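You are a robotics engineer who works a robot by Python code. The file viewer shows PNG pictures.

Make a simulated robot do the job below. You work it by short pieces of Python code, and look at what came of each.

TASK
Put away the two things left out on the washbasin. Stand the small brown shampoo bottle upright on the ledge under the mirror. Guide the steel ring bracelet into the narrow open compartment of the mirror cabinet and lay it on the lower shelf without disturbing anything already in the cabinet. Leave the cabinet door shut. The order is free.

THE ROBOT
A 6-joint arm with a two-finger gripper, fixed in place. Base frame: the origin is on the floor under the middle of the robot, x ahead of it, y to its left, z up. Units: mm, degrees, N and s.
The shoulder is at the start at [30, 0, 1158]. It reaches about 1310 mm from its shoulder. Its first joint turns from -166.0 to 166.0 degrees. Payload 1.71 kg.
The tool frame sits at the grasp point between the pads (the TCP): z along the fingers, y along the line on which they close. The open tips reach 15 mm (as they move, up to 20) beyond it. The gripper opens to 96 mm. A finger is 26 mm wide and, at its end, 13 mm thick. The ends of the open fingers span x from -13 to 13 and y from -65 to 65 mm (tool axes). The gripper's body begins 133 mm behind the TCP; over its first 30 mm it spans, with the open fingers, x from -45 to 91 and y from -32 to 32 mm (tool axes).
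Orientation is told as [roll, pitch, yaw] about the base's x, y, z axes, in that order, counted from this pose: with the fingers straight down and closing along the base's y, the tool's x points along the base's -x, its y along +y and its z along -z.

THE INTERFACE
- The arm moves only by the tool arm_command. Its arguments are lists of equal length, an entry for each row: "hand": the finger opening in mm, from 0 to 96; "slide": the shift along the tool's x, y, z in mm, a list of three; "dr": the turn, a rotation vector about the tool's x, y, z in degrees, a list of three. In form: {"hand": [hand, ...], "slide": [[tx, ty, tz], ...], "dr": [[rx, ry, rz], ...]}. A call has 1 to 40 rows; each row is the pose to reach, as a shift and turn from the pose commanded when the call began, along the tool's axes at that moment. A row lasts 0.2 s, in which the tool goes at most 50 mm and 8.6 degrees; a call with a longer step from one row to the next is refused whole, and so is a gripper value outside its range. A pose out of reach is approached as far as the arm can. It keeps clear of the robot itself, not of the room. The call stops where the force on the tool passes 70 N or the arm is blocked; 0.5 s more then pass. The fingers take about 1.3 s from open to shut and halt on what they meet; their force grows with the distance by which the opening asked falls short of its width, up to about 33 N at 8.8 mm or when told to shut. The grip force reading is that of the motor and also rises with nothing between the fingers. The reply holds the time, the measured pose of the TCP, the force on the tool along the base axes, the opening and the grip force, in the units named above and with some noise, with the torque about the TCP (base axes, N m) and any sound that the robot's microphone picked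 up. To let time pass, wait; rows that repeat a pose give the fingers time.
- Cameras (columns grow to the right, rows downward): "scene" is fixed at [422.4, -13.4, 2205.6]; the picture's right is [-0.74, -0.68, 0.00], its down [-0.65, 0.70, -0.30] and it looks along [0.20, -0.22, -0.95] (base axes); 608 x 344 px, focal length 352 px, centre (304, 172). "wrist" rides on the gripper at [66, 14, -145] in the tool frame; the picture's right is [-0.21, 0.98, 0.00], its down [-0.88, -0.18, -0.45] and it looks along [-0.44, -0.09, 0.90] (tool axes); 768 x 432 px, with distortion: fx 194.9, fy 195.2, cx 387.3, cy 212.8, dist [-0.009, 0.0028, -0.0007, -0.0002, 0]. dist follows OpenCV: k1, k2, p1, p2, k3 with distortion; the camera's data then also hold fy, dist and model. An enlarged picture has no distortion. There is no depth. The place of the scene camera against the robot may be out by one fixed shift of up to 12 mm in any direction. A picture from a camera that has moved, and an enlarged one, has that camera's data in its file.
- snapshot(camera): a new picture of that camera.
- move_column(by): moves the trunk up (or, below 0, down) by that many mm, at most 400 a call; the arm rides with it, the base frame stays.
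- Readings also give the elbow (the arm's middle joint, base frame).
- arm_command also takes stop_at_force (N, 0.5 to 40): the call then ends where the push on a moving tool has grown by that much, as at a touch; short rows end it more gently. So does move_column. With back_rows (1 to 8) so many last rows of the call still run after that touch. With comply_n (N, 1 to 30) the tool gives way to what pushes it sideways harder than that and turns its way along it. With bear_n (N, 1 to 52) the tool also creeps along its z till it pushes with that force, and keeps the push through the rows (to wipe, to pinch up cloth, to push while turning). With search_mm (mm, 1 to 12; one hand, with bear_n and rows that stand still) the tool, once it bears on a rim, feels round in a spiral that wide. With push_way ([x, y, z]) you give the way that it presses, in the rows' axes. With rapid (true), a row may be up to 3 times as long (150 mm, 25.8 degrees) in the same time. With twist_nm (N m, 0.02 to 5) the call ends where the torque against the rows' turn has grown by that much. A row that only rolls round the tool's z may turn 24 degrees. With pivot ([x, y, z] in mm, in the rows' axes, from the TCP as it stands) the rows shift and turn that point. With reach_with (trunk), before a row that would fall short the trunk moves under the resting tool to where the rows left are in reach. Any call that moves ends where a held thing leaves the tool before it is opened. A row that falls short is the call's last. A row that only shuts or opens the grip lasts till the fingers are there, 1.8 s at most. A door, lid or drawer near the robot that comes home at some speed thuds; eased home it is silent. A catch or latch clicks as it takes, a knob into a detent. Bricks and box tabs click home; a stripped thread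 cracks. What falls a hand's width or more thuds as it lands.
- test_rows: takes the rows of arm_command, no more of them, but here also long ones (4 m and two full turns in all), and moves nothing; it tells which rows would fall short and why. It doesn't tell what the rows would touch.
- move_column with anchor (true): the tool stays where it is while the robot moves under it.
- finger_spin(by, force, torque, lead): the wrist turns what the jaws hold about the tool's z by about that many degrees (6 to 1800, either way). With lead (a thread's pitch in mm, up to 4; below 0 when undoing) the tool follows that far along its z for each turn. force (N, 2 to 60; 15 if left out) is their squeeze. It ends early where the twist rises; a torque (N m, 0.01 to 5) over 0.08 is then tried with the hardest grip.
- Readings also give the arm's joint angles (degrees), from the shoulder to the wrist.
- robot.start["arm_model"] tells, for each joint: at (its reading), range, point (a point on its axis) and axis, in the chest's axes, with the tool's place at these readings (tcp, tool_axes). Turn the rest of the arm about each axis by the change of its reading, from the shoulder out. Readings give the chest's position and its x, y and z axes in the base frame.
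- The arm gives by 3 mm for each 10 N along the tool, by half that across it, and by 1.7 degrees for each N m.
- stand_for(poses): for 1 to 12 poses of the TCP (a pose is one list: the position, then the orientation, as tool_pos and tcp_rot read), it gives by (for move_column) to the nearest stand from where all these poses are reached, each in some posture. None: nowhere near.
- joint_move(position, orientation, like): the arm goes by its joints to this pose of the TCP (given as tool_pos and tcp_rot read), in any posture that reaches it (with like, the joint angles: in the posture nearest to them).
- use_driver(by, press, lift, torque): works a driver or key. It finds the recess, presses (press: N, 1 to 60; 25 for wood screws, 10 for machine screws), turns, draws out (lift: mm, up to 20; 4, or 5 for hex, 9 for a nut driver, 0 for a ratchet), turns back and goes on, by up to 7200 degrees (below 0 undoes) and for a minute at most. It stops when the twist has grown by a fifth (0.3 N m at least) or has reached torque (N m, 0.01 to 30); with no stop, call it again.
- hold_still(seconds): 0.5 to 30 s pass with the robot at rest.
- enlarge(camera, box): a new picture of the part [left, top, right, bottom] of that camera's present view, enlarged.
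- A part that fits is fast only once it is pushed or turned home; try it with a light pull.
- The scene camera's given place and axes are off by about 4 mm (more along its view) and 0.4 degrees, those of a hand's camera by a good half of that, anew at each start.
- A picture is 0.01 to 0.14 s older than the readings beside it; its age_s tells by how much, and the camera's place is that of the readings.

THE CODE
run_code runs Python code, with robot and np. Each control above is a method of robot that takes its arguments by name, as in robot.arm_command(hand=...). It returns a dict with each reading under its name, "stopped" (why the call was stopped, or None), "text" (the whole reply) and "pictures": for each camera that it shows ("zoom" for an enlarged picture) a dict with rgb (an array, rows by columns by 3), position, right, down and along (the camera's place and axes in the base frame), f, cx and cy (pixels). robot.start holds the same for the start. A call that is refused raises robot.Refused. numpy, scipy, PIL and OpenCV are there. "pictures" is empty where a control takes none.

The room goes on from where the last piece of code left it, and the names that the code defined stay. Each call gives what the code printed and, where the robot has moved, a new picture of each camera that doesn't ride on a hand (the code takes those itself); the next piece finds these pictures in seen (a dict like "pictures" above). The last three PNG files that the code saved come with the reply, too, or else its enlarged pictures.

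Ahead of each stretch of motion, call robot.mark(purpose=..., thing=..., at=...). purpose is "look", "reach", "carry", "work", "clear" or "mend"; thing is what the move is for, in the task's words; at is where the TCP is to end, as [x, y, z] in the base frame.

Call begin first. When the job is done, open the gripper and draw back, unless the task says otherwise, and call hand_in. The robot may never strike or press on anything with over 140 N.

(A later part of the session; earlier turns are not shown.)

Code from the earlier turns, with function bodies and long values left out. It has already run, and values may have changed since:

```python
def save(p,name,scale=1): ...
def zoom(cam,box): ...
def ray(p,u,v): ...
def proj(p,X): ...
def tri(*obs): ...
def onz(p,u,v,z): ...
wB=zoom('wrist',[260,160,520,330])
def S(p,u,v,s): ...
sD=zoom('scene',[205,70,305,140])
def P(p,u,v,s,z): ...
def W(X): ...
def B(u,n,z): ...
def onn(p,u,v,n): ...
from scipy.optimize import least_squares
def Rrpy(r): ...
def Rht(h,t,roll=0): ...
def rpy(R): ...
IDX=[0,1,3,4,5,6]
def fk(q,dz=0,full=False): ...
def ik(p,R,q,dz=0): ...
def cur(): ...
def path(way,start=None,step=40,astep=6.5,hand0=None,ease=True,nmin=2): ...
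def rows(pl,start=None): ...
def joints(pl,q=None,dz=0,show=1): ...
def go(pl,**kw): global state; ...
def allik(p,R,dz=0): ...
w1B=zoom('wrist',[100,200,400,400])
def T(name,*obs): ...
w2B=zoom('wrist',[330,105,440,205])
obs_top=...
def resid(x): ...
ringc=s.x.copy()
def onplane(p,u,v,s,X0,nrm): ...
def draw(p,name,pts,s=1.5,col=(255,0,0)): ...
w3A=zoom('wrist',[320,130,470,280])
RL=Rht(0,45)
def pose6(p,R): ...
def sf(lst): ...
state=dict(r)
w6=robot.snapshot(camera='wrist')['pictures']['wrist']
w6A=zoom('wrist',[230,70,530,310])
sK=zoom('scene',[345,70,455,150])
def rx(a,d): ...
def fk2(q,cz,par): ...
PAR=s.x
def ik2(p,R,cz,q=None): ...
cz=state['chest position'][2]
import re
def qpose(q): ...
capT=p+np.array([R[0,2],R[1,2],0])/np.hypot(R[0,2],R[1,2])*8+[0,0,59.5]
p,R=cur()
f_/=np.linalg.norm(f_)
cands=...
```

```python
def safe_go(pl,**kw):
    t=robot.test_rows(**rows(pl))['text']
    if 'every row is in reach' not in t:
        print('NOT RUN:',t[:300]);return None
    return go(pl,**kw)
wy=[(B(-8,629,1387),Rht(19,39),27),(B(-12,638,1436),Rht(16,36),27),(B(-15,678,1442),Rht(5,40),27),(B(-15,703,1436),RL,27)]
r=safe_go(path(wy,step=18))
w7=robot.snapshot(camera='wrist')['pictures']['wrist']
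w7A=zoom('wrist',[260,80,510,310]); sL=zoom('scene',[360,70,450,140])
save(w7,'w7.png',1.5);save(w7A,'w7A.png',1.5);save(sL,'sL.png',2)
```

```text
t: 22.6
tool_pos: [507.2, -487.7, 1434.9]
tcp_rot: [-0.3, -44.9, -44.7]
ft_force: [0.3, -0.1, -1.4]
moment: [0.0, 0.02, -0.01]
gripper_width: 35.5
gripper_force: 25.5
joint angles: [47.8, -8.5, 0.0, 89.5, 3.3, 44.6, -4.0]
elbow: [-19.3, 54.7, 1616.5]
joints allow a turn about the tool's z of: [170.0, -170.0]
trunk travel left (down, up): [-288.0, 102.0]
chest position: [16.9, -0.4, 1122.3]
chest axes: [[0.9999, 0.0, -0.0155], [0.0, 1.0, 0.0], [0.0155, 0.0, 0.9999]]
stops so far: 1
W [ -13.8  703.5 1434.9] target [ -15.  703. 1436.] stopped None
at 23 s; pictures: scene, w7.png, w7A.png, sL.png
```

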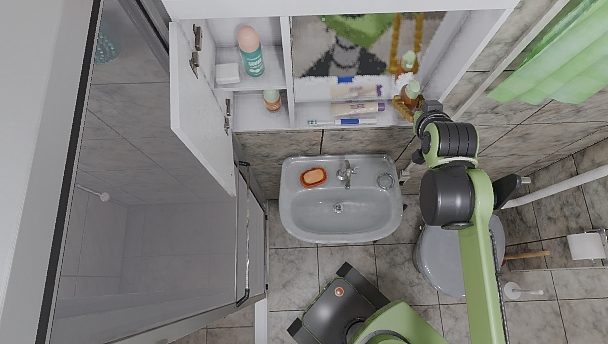

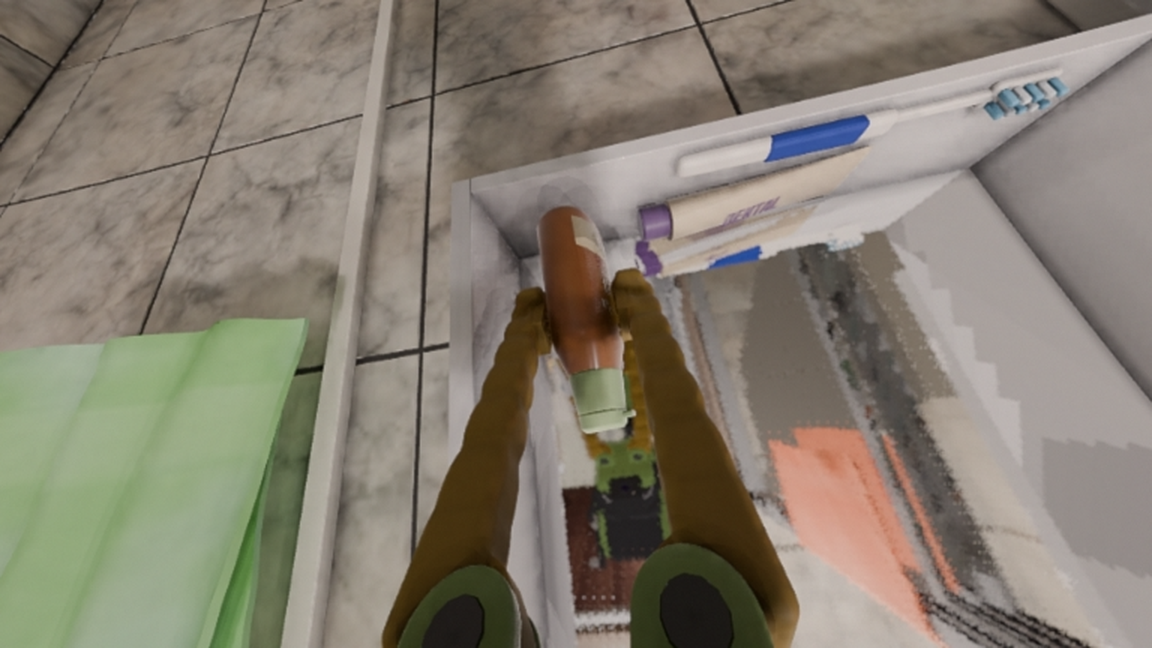

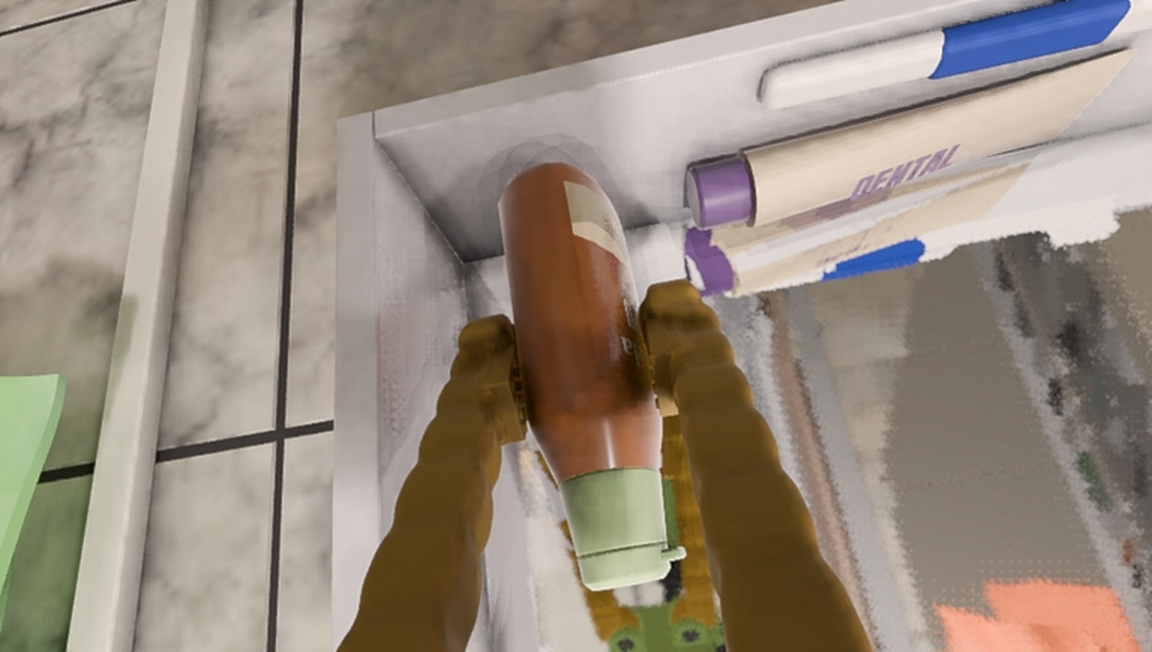

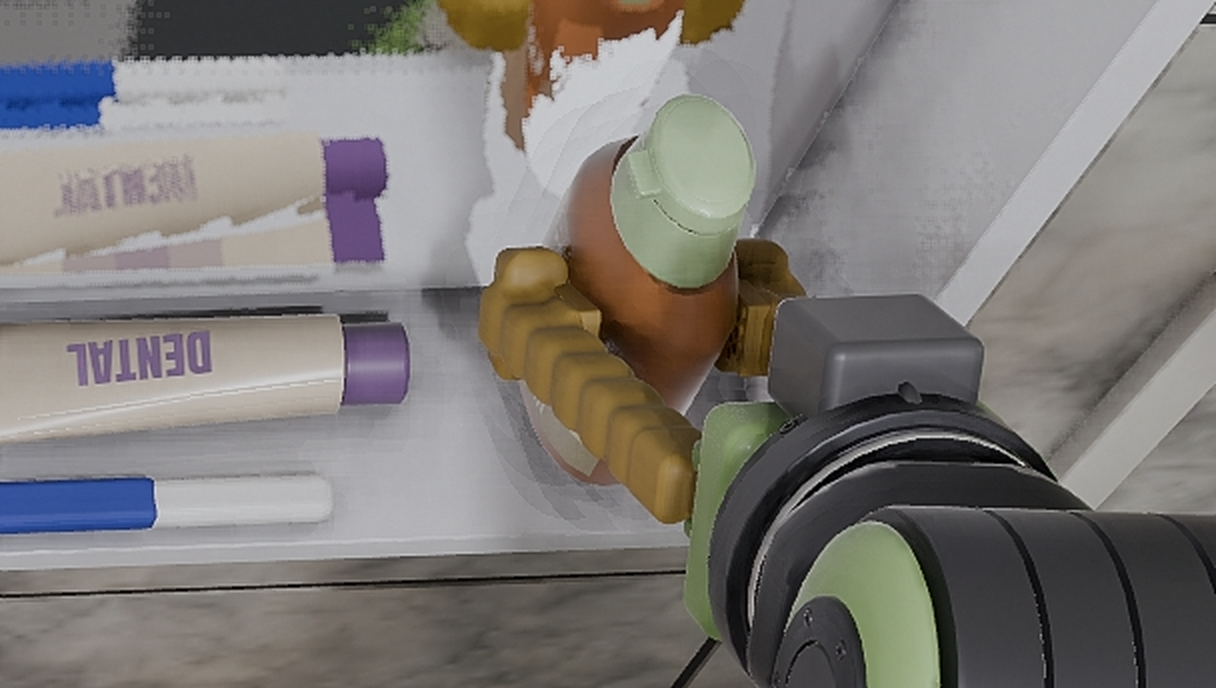

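```python
T('ledge FR',S(w1B,291,160,1.5),S(w7A,375,136,1.5))
T('ledge BR',S(w1B,266,313,1.5),S(w7A,465,263,1.5))
T('ledge BL',S(w1B,1070,597,1.5),S(w7,971,168,1.5),S(w6A,1016,446,1.5))
print('base near (scene)',W(P(sL,600,484,2,1375)),'front edge',W(P(sL,600,532,2,1363)))
p,R=cur();w=W(p)
tgt=B(-15,704,1417)
pl=[(p+(tgt-p)*k/8,RL,27) for k in range(1,9)]
r=safe_go(pl,stop_at_force=2.5)
w8A=zoom('wrist',[260,80,510,310]); save(w8A,'w8A.png',1.5)
```

```text
ledge FR [  32.1  672.2 1367.1] [0.6, 0.6]
ledge BR [  30.   740.3 1369.8] [0.5, 0.5]
ledge BL [-291.4  749.5 1366.4] [1.3, 0.8, 1.5]
base near (scene) [ -12.3  700.5 1375. ] front edge [ -10.1  692.1 1363. ]
t: 24.6
tool_pos: [508.7, -486.0, 1419.8]
tcp_rot: [0.4, -45.3, -45.3]
ft_force: [-0.1, -0.1, -2.4]
moment: [-0.03, 0.01, 0.01]
gripper_width: 35.5
gripper_force: 25.1
joint angles: [47.8, -8.6, 0.0, 91.6, 3.7, 44.1, -4.0]
elbow: [-19.4, 57.6, 1616.5]
joints allow a turn about the tool's z of: [170.0, -170.0]
trunk travel left (down, up): [-288.0, 102.0]
chest position: [17.1, -0.4, 1122.3]
chest axes: [[0.9999, 0.0, -0.0156], [0.0, 1.0, 0.0], [0.0156, 0.0, 0.9999]]
stops so far: 1
W [ -16.1  703.4 1419.8] target [ -15.  704. 1417.] stopped None
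at 25 s; pictures: scene, w8A.png
```

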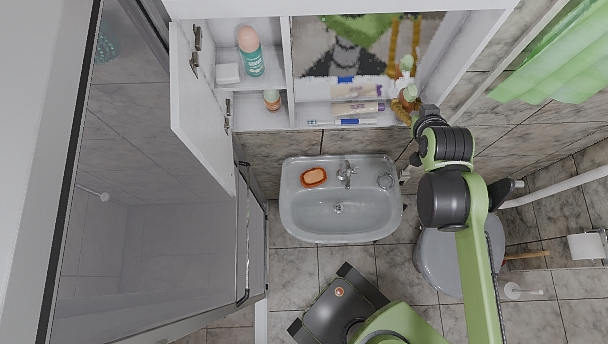

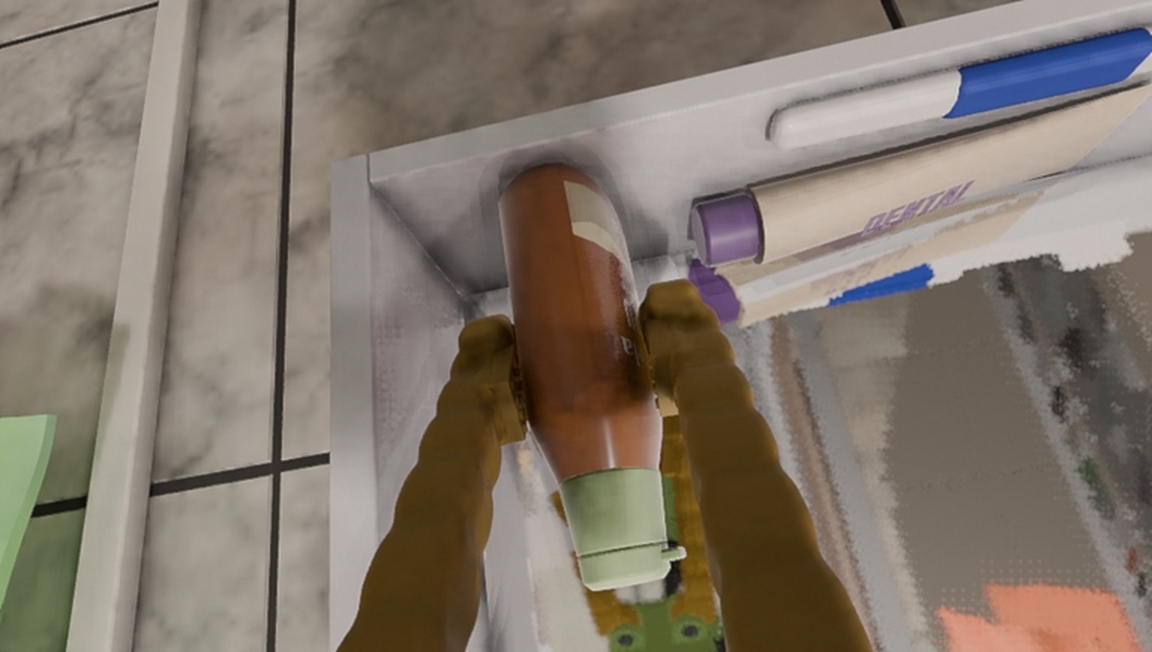

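```python
p,R=cur()
pl=[(p+np.array([0,0,-1.2*k]),R,27) for k in range(1,11)]
r=safe_go(pl,stop_at_force=2.5)
w8A=zoom('wrist',[320,100,450,200]); save(w8A,'w8A.png',1.5)
sL=zoom('scene',[360,70,450,140]);save(sL,'sL.png',2)
```

```text
t: 25.6
tool_pos: [509.3, -486.8, 1419.0]
tcp_rot: [0.2, -45.4, -45.3]
ft_force: [-0.2, 0.0, -1.0]
moment: [0.0, 0.02, -0.01]
gripper_width: 35.5
gripper_force: 24.9
joint angles: [47.7, -8.6, 0.0, 91.7, 3.6, 44.1, -3.8]
elbow: [-19.4, 57.6, 1616.5]
joints allow a turn about the tool's z of: [170.0, -170.0]
trunk travel left (down, up): [-290.0, 100.0]
chest position: [17.0, -0.5, 1122.3]
chest axes: [[0.9999, 0.0, -0.0156], [0.0, 1.0, 0.0], [0.0156, 0.0, 0.9999]]
stops so far: 1
stopped in row 2: the force on the tool changed by as much as was asked; the commanded pose now lies on the row's line, as far along as the tool got
W [ -15.9  704.3 1419. ] target [ -16.1  703.4 1407.8] stopped stopped in row 2: the force on the tool changed by as much as was asked; the commanded pose now lies on the row's line, as far along as the tool got
at 26 s; pictures: scene, w8A.png, sL.png
```

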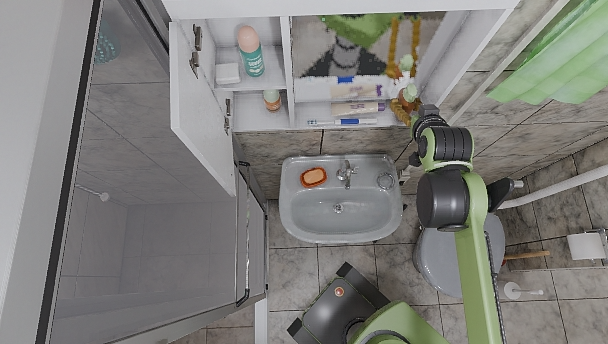

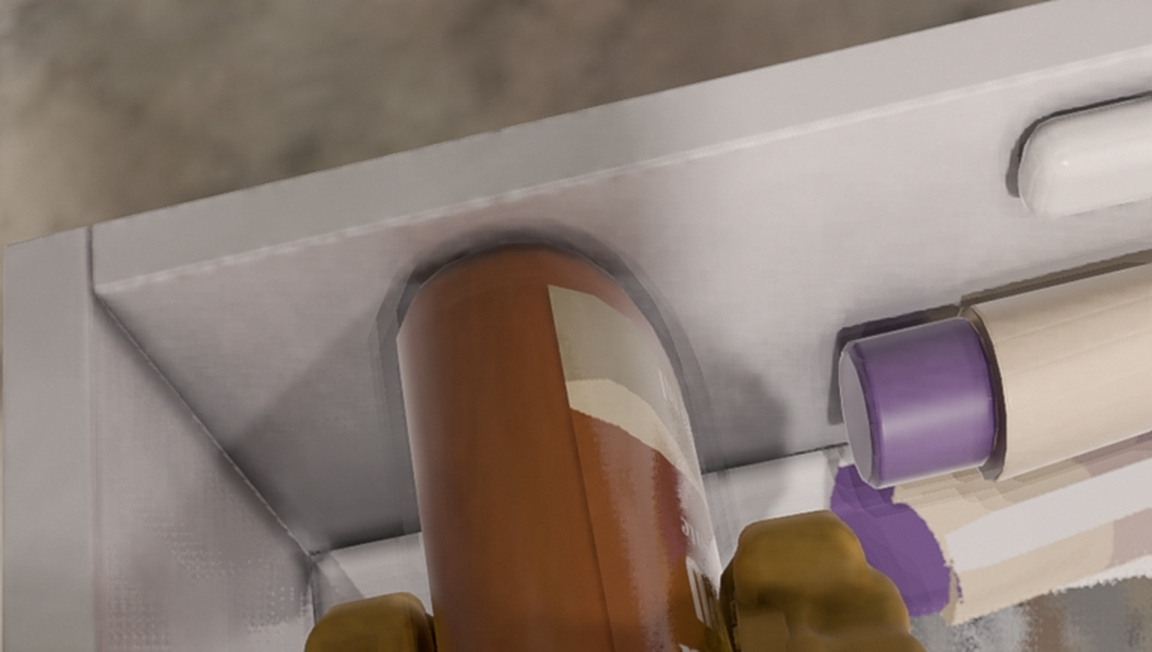

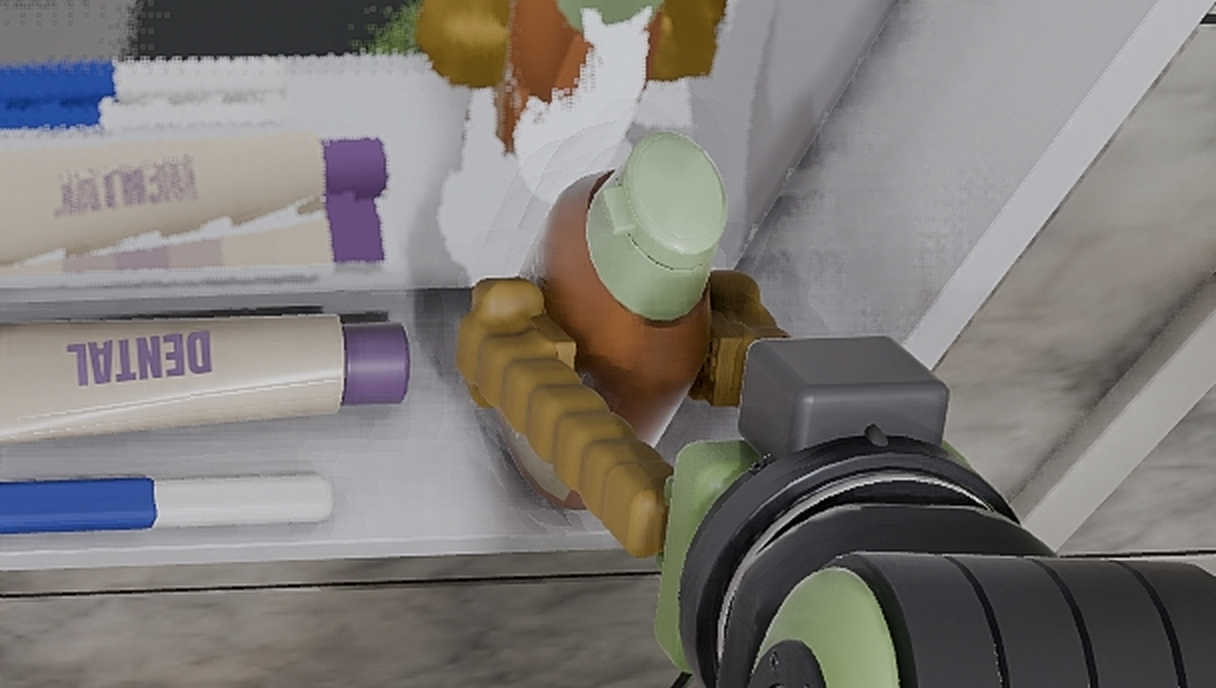

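```python
r=robot.hold_still(seconds=0.6);print(r['text'])
state.update({k:v for k,v in r.items() if k!='pictures'})
print(W(P(w8A,520,243,1.5,1360)),W(P(w8A,500,196,1.5,1360)),W(P(w8A,95,294,1.5,1360)),W(P(w8A,312,555,1.5,1360)))
```

```text
t: 26.2
tool_pos: [509.3, -486.8, 1419.0]
tcp_rot: [0.2, -45.4, -45.3]
ft_force: [-0.2, 0.2, -1.0]
mean force: [-0.11, 0.04, -0.88]
moment: [-0.02, 0.01, -0.02]
gripper_width: 35.5
gripper_force: 24.8
joint angles: [47.7, -8.6, 0.0, 91.7, 3.6, 44.1, -3.8]
elbow: [-19.4, 57.6, 1616.5]
trunk travel left (down, up): [-290.0, 100.0]
chest position: [17.0, -0.5, 1122.3]
chest axes: [[0.9999, 0.0, -0.0156], [0.0, 1.0, 0.0], [0.0156, 0.0, 0.9999]]
stops so far: 1
[ -18.1  688.4 1360. ] [ -17.4  679.5 1360. ] [  35.6  680.  1360. ] [  35.   756.7 1360. ]
at 26 s; pictures: scene
```

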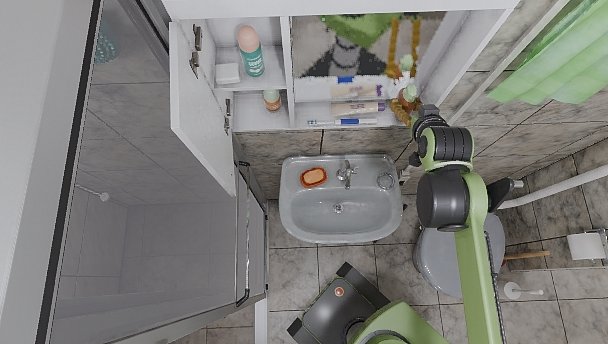

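```python
p,R=cur()
robot.mark(purpose='clear',thing='small brown shampoo bottle',at=[float(x) for x in B(-13,643,1434)])
pd=p+[0,0,-0.6]
wy=[(B(-16,680,1430),Rht(0,42),47),(B(-13,643,1434),Rht(4,34),47)]
pl=[(pd,R,37),(pd,R,47),(pd,R,47)]+path(wy,start=(pd,R),step=20,hand0=47)
print([tuple(ik2(x[0],x[1],cz)[[0,1,3]].round(1).tolist()) for x in pl])
r=safe_go(pl)
w9=robot.snapshot(camera='wrist')['pictures']['wrist']
w9A=zoom('wrist',[260,80,510,310]); sL=zoom('scene',[360,70,450,140])
save(w9,'w9.png',1.5);save(w9A,'w9A.png',1.5);save(sL,'sL.png',2)
```

```text
[(47.6, -8.5, 91.7), (47.6, -8.5, 91.7), (47.6, -8.5, 91.7), (47.6, -8.9, 91.1), (47.7, -9.9, 89.1), (48.1, -10.6, 87.5), (49.0, -10.9, 85.9), (49.4, -10.9, 85.4)]
t: 28.4
tool_pos: [462.1, -445.0, 1435.8]
tcp_rot: [0.2, -33.9, -40.9]
ft_force: [0.3, 0.1, -0.4]
moment: [0.04, -0.01, 0.02]
gripper_width: 47.1
gripper_force: 0.1
joint angles: [49.7, -11.0, 0.0, 85.4, 6.8, 56.0, -10.7]
elbow: [-32.3, 77.1, 1612.0]
joints allow a turn about the tool's z of: [180.0, -160.0]
trunk travel left (down, up): [-290.0, 100.0]
chest position: [16.9, -0.5, 1122.3]
chest axes: [[0.9999, 0.0, -0.0155], [0.0, 1.0, 0.0001], [0.0155, -0.0001, 0.9999]]
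stops so far: 1
W [ -12.1  641.4 1435.8] target [ -13.  643. 1434.] stopped None
at 28 s; pictures: scene, w9.png, w9A.png, sL.png
```

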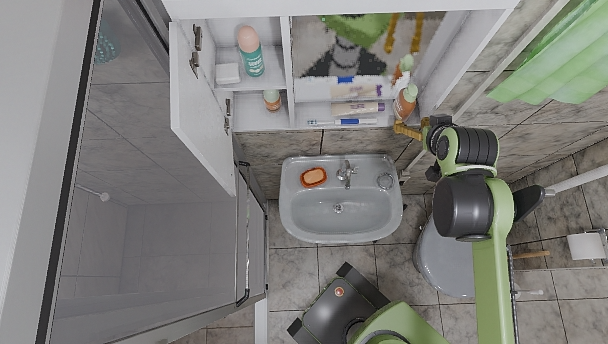

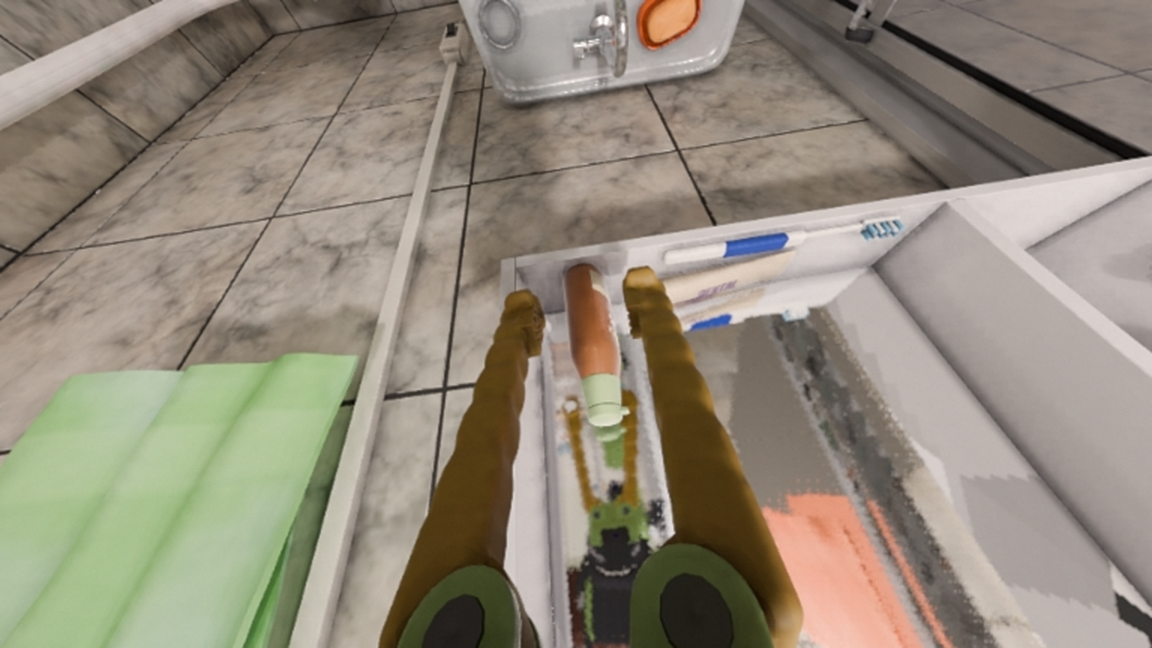

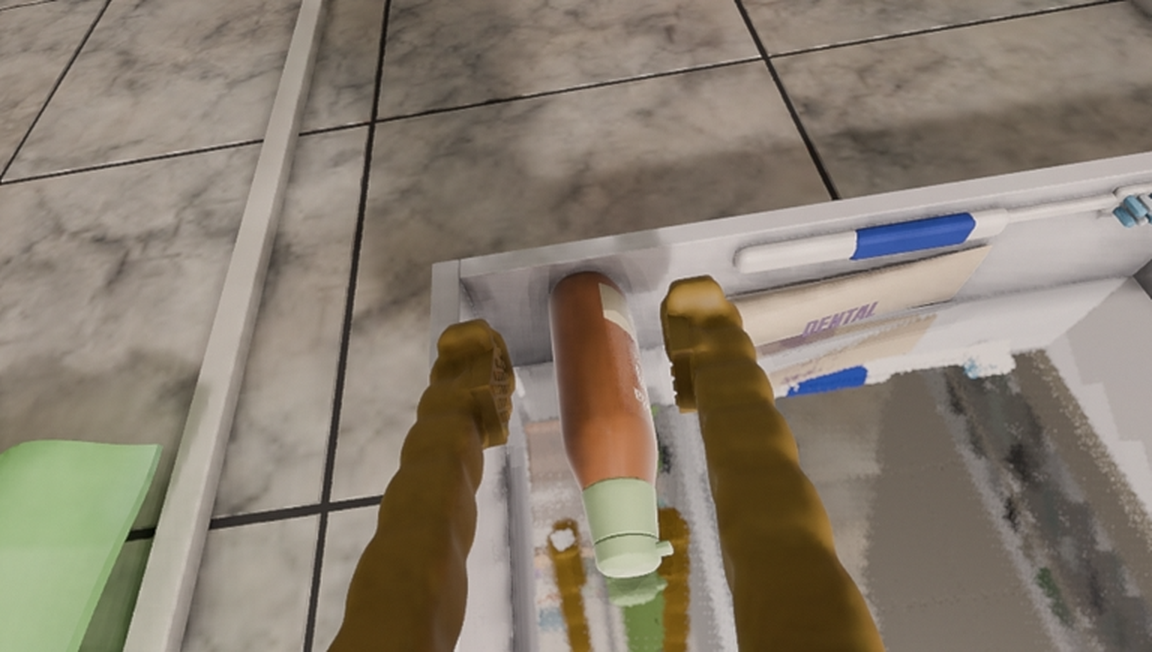

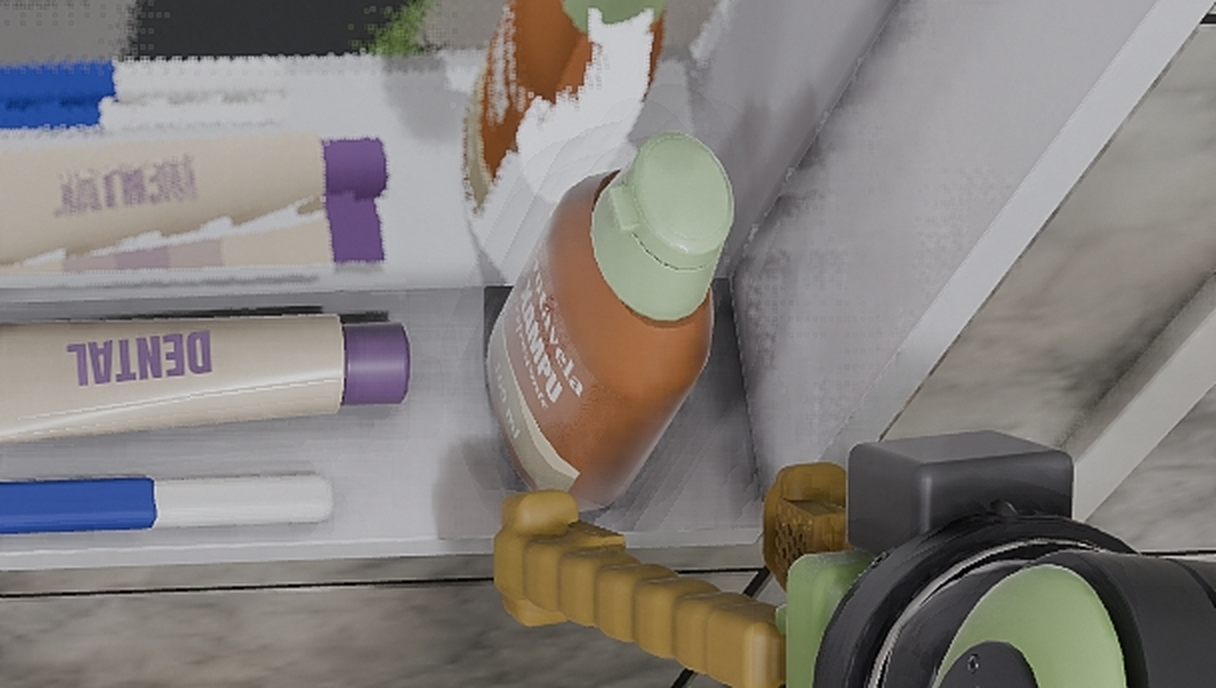

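```python
HR=50
RR=Rht(HR,45); fR=np.array([RR[0,2],RR[1,2],0]);fR/=np.linalg.norm(fR)
rc=np.array([432.,-518.9,0])
pg=rc+RR[:,1]*29.5-fR*5+[0,0,830.5]; print(W(pg), ik2(pg,RR,cz-200)[IDX])
pre=pg-fR*30+[0,0,55]
robot.mark(purpose='reach',thing='steel ring bracelet',at=[float(x) for x in pg])
wy=[(B(5,628,1385),Rht(20,36),42),(B(40,625,1260),Rht(42,43),30),(pre+[0,0,200],RR,24)]
pl=path(wy,step=40)
print([tuple(ik2(x[0],x[1],cz)[[0,1,3]].round(1).tolist()) for x in pl])
r=safe_go(pl)
if r is not None and r['stopped'] is None:
    r=robot.move_column(by=-200); state=dict(r); state['hand_cmd']=24; print(r['text']); print(W(np.array(r['tool_pos'])))
    cz=state['chest position'][2]
    w10=robot.snapshot(camera='wrist')['pictures']['wrist']
    w10A=zoom('wrist',[270,70,470,250]); sM=zoom('scene',[355,145,425,205])
    save(w10,'w10.png',1.5);save(w10A,'w10A.png',1.5);save(sM,'sM.png',2)
```

```text
[ 46.3 646.6 830.5] [ 68.2  20.6 144.5  44.6  78.  -78.2]
[(50.5, -11.2, 85.8), (53.1, -11.7, 88.0), (55.8, -11.7, 91.0), (58.6, -11.2, 94.5), (61.5, -10.0, 98.6), (64.2, -7.9, 103.5), (66.7, -4.9, 109.1), (68.2, -1.9, 114.5), (69.4, 1.4, 119.8), (70.4, 5.0, 125.0), (71.1, 8.8, 130.3), (71.6, 12.7, 135.4), (71.7, 14.0, 137.2)]
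t: 32.1
tool_pos: [394.6, -488.9, 1083.1]
tcp_rot: [-0.2, -44.9, 4.9]
ft_force: [-1.0, -1.2, -0.2]
moment: [-0.01, 0.02, 0.02]
gripper_width: 23.9
gripper_force: 0.0
joint angles: [71.6, 14.1, 0.0, 137.8, 45.0, 80.1, -80.5]
elbow: [67.9, -115.3, 1605.4]
joints allow a turn about the tool's z of: [250.0, -90.0]
trunk travel left (down, up): [-290.0, 100.0]
chest position: [17.1, -0.5, 1122.3]
chest axes: [[0.9999, 0.0, -0.0157], [0.0, 1.0, 0.0001], [0.0157, -0.0001, 0.9999]]
stops so far: 1
W [  66.7  624.7 1083.1] target [  69.3  627.3 1085.5] stopped None
t: 35.0
tool_pos: [393.8, -490.8, 885.3]
tcp_rot: [-0.2, -44.9, 4.9]
ft_force: [-0.3, -0.1, -0.4]
moment: [-0.03, 0.0, -0.02]
gripper_width: 23.9
gripper_force: 0.1
joint angles: [71.3, 14.2, 0.0, 137.7, 45.0, 80.0, -80.4]
elbow: [66.4, -115.4, 1404.6]
trunk travel left (down, up): [-90.0, 300.0]
chest position: [14.1, -0.5, 922.0]
chest axes: [[0.9999, 0.0, -0.0155], [0.0, 1.0, 0.0001], [0.0155, -0.0001, 0.9999]]
stops so far: 1
[ 68.6 625.5 885.3]
at 35 s; pictures: scene, w10.png, w10A.png, sM.png
```

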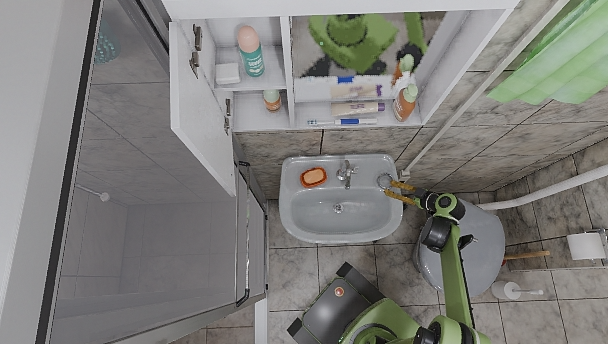

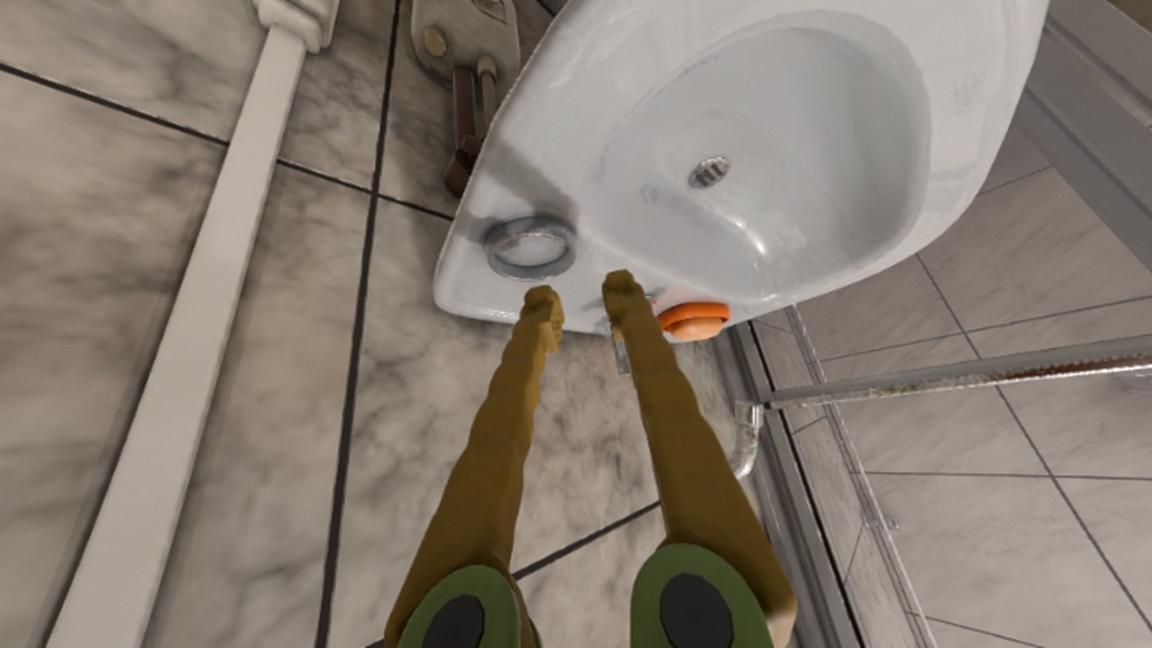

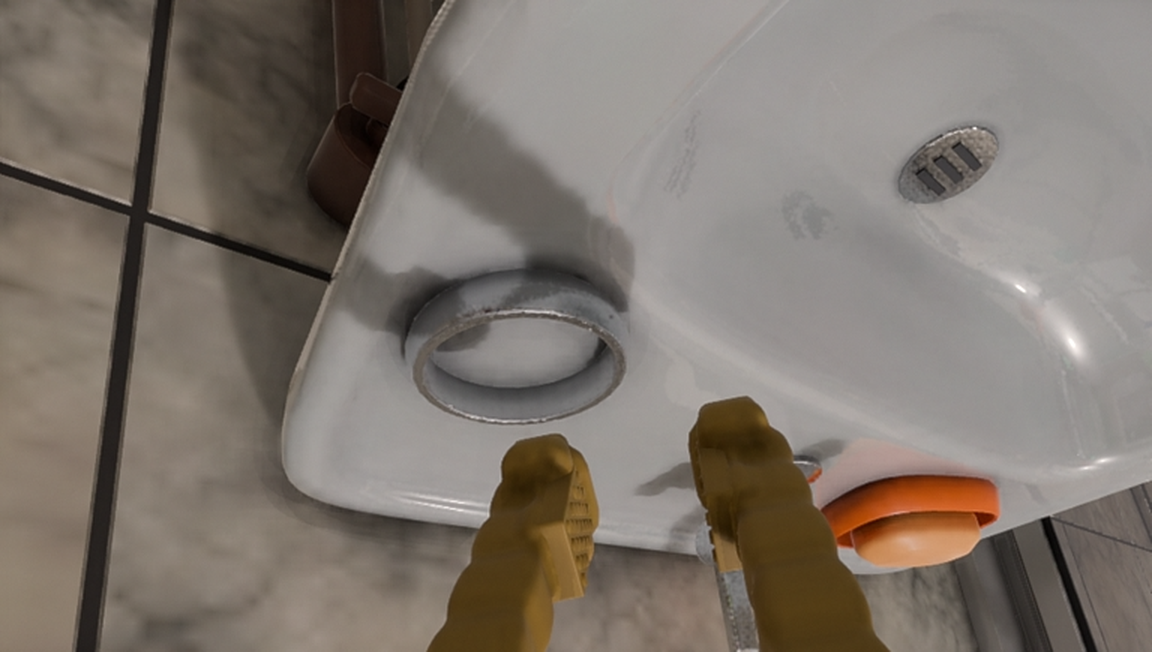

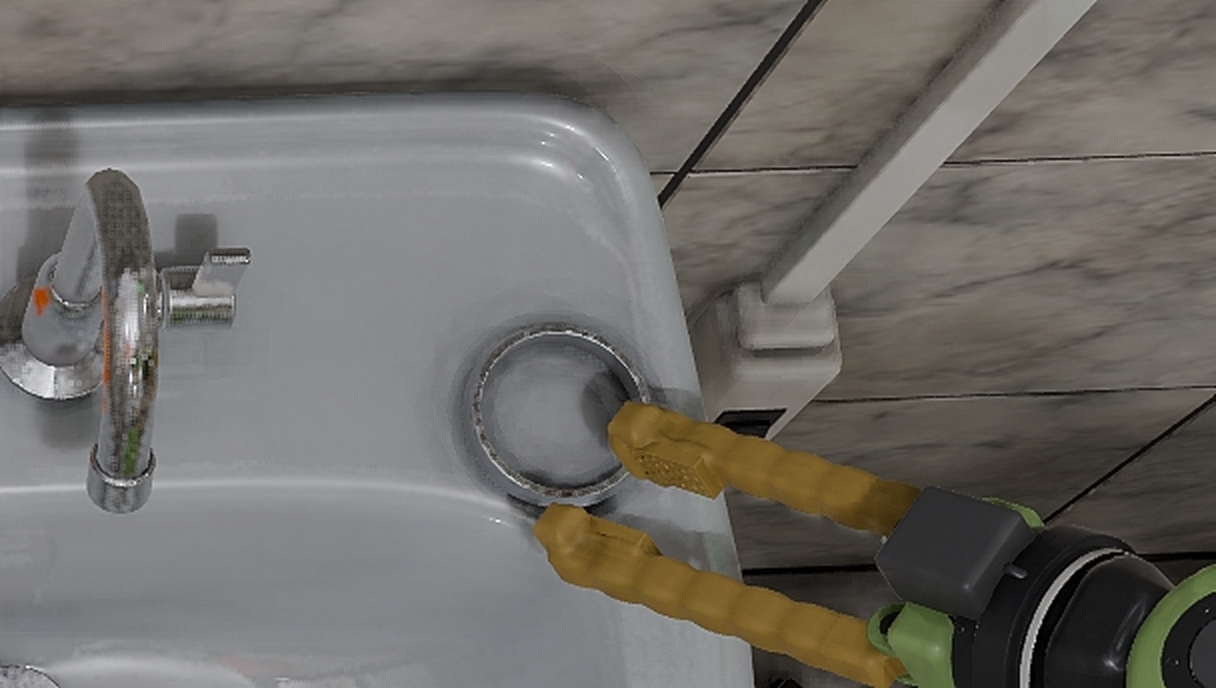

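```python
w10B=zoom('wrist',[312,135,396,195]); save(w10B,'w10B.png',1.5)
obs_top2=obs_top+[(w10A,1.5,[(520,309),(466,318),(428,343),(413,375),(425,398),(465,417),(520,424),(570,413),(610,391),(626,364),(612,333),(570,314)])]
def resid(x,O):
    r=[]
    for p_,s_,pp in O:
        for u,v in pp:
            X=P(p_,u,v,s_,x[2]); r.append((np.hypot(X[0]-x[0],X[1]-x[1])-x[3]))
    return r
s=least_squares(resid,ringc,args=([obs_top2[0],obs_top2[3]],)); print('ring top',s.x,W(s.x[:3]),np.std(s.fun)); ringc2=s.x.copy()
for z in (816,814,812,810,808,806):
    print(z,[round(float(np.linalg.norm(P(w10A,u,v,1.5,z)[:2]-ringc2[:2])),1) for u,v in [(520,388),(460,378),(580,370)]],[round(float(np.linalg.norm(P(w10A,u,v,1.5,z)[:2]-ringc2[:2])),1) for u,v in [(520,269),(450,287),(590,283)]])
p,R=cur()
print('ring centre in tool-aligned coords',(ringc2[:3]-p)@fR,(ringc2[:3]-p)@R[:,1])
for uv in ((584,596),(719,569)): print(R.T@(onplane(w10A,*uv,1.5,p+R[:,2]*-19,R[:,2])-p))
```

```text
ring top [ 431.9 -518.1  823.    32.2] [ 61.  671.7 823. ] 0.9206268136057524
816 [20.4, 24.3, 20.6] [39.3, 38.3, 37.4]
814 [23.7, 26.2, 22.8] [36.9, 36.2, 35.3]
812 [27.1, 28.4, 25.3] [34.5, 34.2, 33.4]
810 [30.5, 30.8, 27.9] [32.0, 32.3, 31.6]
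808 [33.9, 33.3, 30.7] [29.6, 30.4, 29.9]
806 [37.3, 35.9, 33.5] [27.1, 28.7, 28.3]
ring centre in tool-aligned coords 35.5337149384526 -30.20169956724164
[ -9.4 -13.3 -19. ]
[ -8.8  15.6 -19. ]
at 35 s; pictures: w10B.png
```

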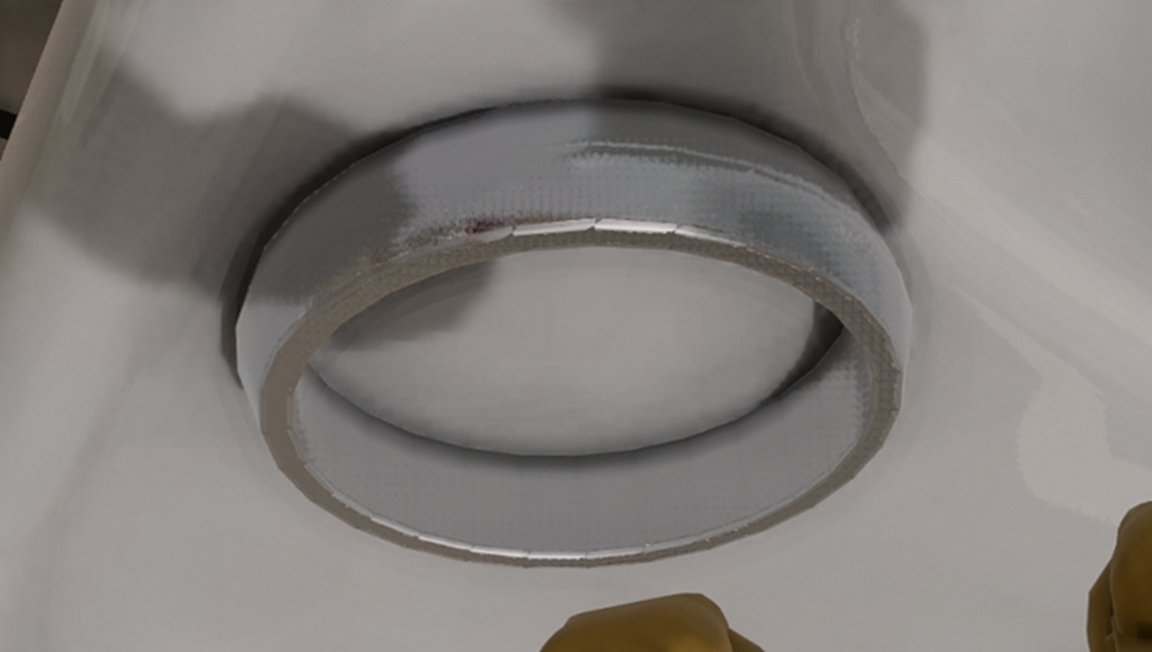

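```python
p,R=cur()
pg=p+fR*29.5+RR[:,1]*(-1.6); pg[2]=828
way=[(pg-fR*3+[0,0,20],RR,24),(pg+[0,0,8],RR,24)]
pl=path(way,step=10,ease=False)+[(pg+[0,0,8-2*k],RR,24) for k in range(1,5)]
r=safe_go(pl,stop_at_force=3)
w11A=zoom('wrist',[300,130,450,260]); sM=zoom('scene',[355,150,415,205])
save(w11A,'w11A.png',1.5);save(sM,'sM.png',2)
```

```text
t: 38.8
tool_pos: [423.5, -489.2, 829.4]
tcp_rot: [0.3, -44.6, 5.0]
ft_force: [-0.4, -0.2, -0.1]
moment: [-0.02, 0.0, 0.03]
gripper_width: 23.9
gripper_force: 0.2
joint angles: [68.3, 20.9, 0.0, 144.7, 44.3, 78.5, -78.2]
elbow: [95.2, -165.6, 1388.1]
joints allow a turn about the tool's z of: [250.0, -90.0]
trunk travel left (down, up): [-90.0, 300.0]
chest position: [14.0, -0.5, 921.9]
chest axes: [[0.9999, 0.0, -0.0155], [0.0, 1.0, 0.0], [0.0155, 0.0, 0.9999]]
stops so far: 1
stopped in row 10: the force on the tool changed by as much as was asked; the commanded pose now lies on the row's line, as far along as the tool got
W [ 46.5 645.4 829.4] target [ 47.  645.7 828. ] stopped stopped in row 10: the force on the tool changed by as much as was asked; the commanded pose now lies on the row's line, as far along as the tool got
at 39 s; pictures: scene, w11A.png, sM.png
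```

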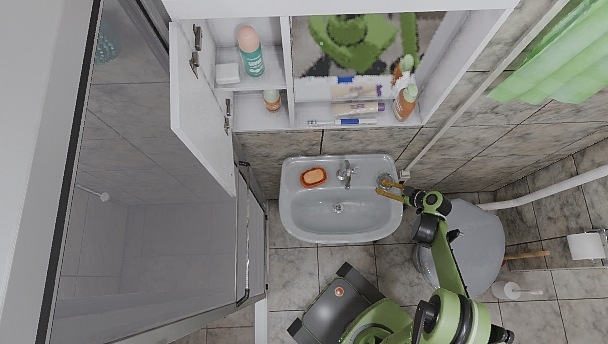

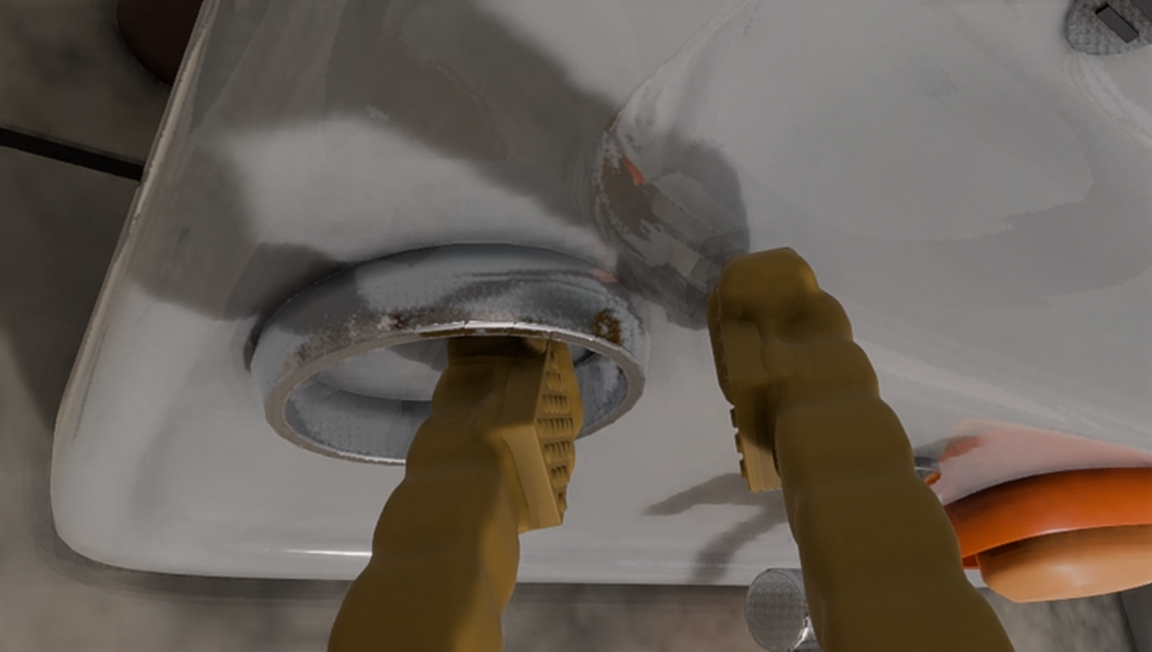

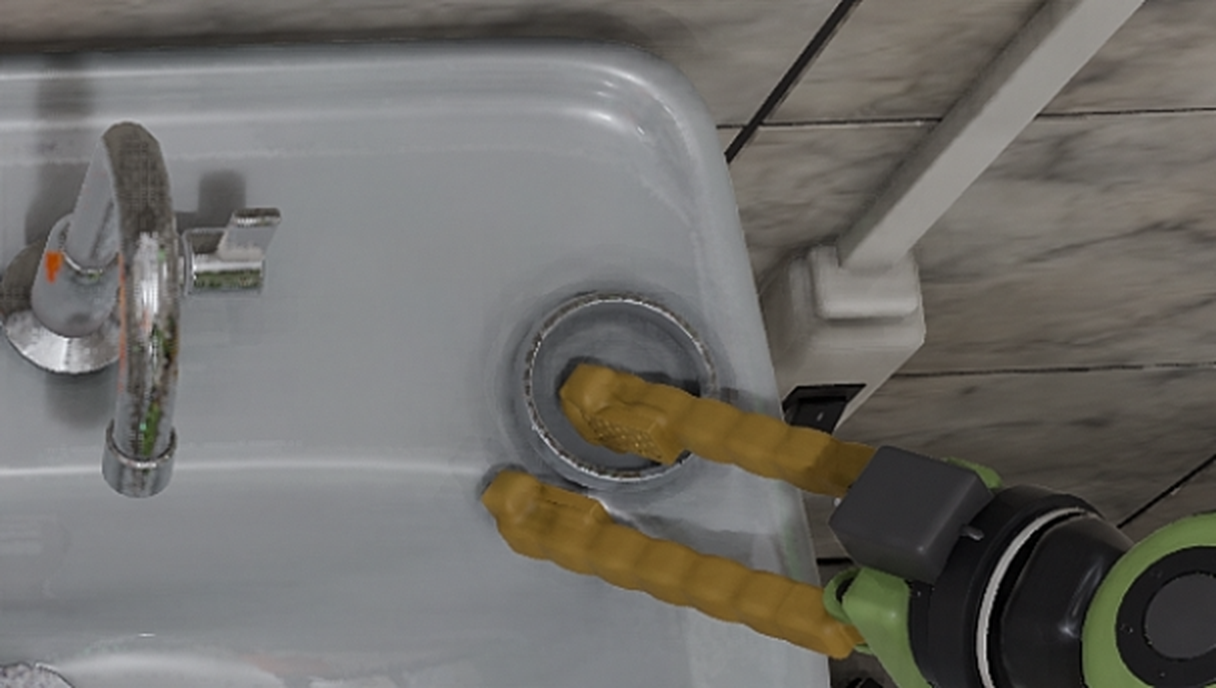

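```python
p,R=cur()
pu=p+[0,0,0.6]
r=safe_go([(pu,R,16),(pu,R,9),(pu,R,0),(pu,R,0)])
w12A=zoom('wrist',[300,130,450,260]); sM=zoom('scene',[355,150,415,205])
save(w12A,'w12A.png',1.5);save(sM,'sM.png',2)
```

```text
t: 40.6
tool_pos: [423.4, -489.7, 830.5]
tcp_rot: [0.3, -45.0, 5.0]
ft_force: [0.2, -0.2, -0.7]
mean force: [-0.02, 0.16, 0.41]
moment: [0.0, 0.0, 0.03]
gripper_width: 3.8
gripper_force: 30.0
joint angles: [68.4, 20.9, 0.0, 144.7, 44.7, 78.4, -78.3]
elbow: [95.2, -165.6, 1388.1]
joints allow a turn about the tool's z of: [250.0, -90.0]
trunk travel left (down, up): [-90.0, 300.0]
chest position: [14.1, -0.5, 921.9]
chest axes: [[0.9999, 0.0, -0.0156], [0.0, 1.0, 0.0001], [0.0156, -0.0001, 0.9999]]
stops so far: 1
W [ 46.9 645.7 830.5] target [ 46.5 645.4 830. ] stopped None
at 41 s; pictures: scene, w12A.png, sM.png
```

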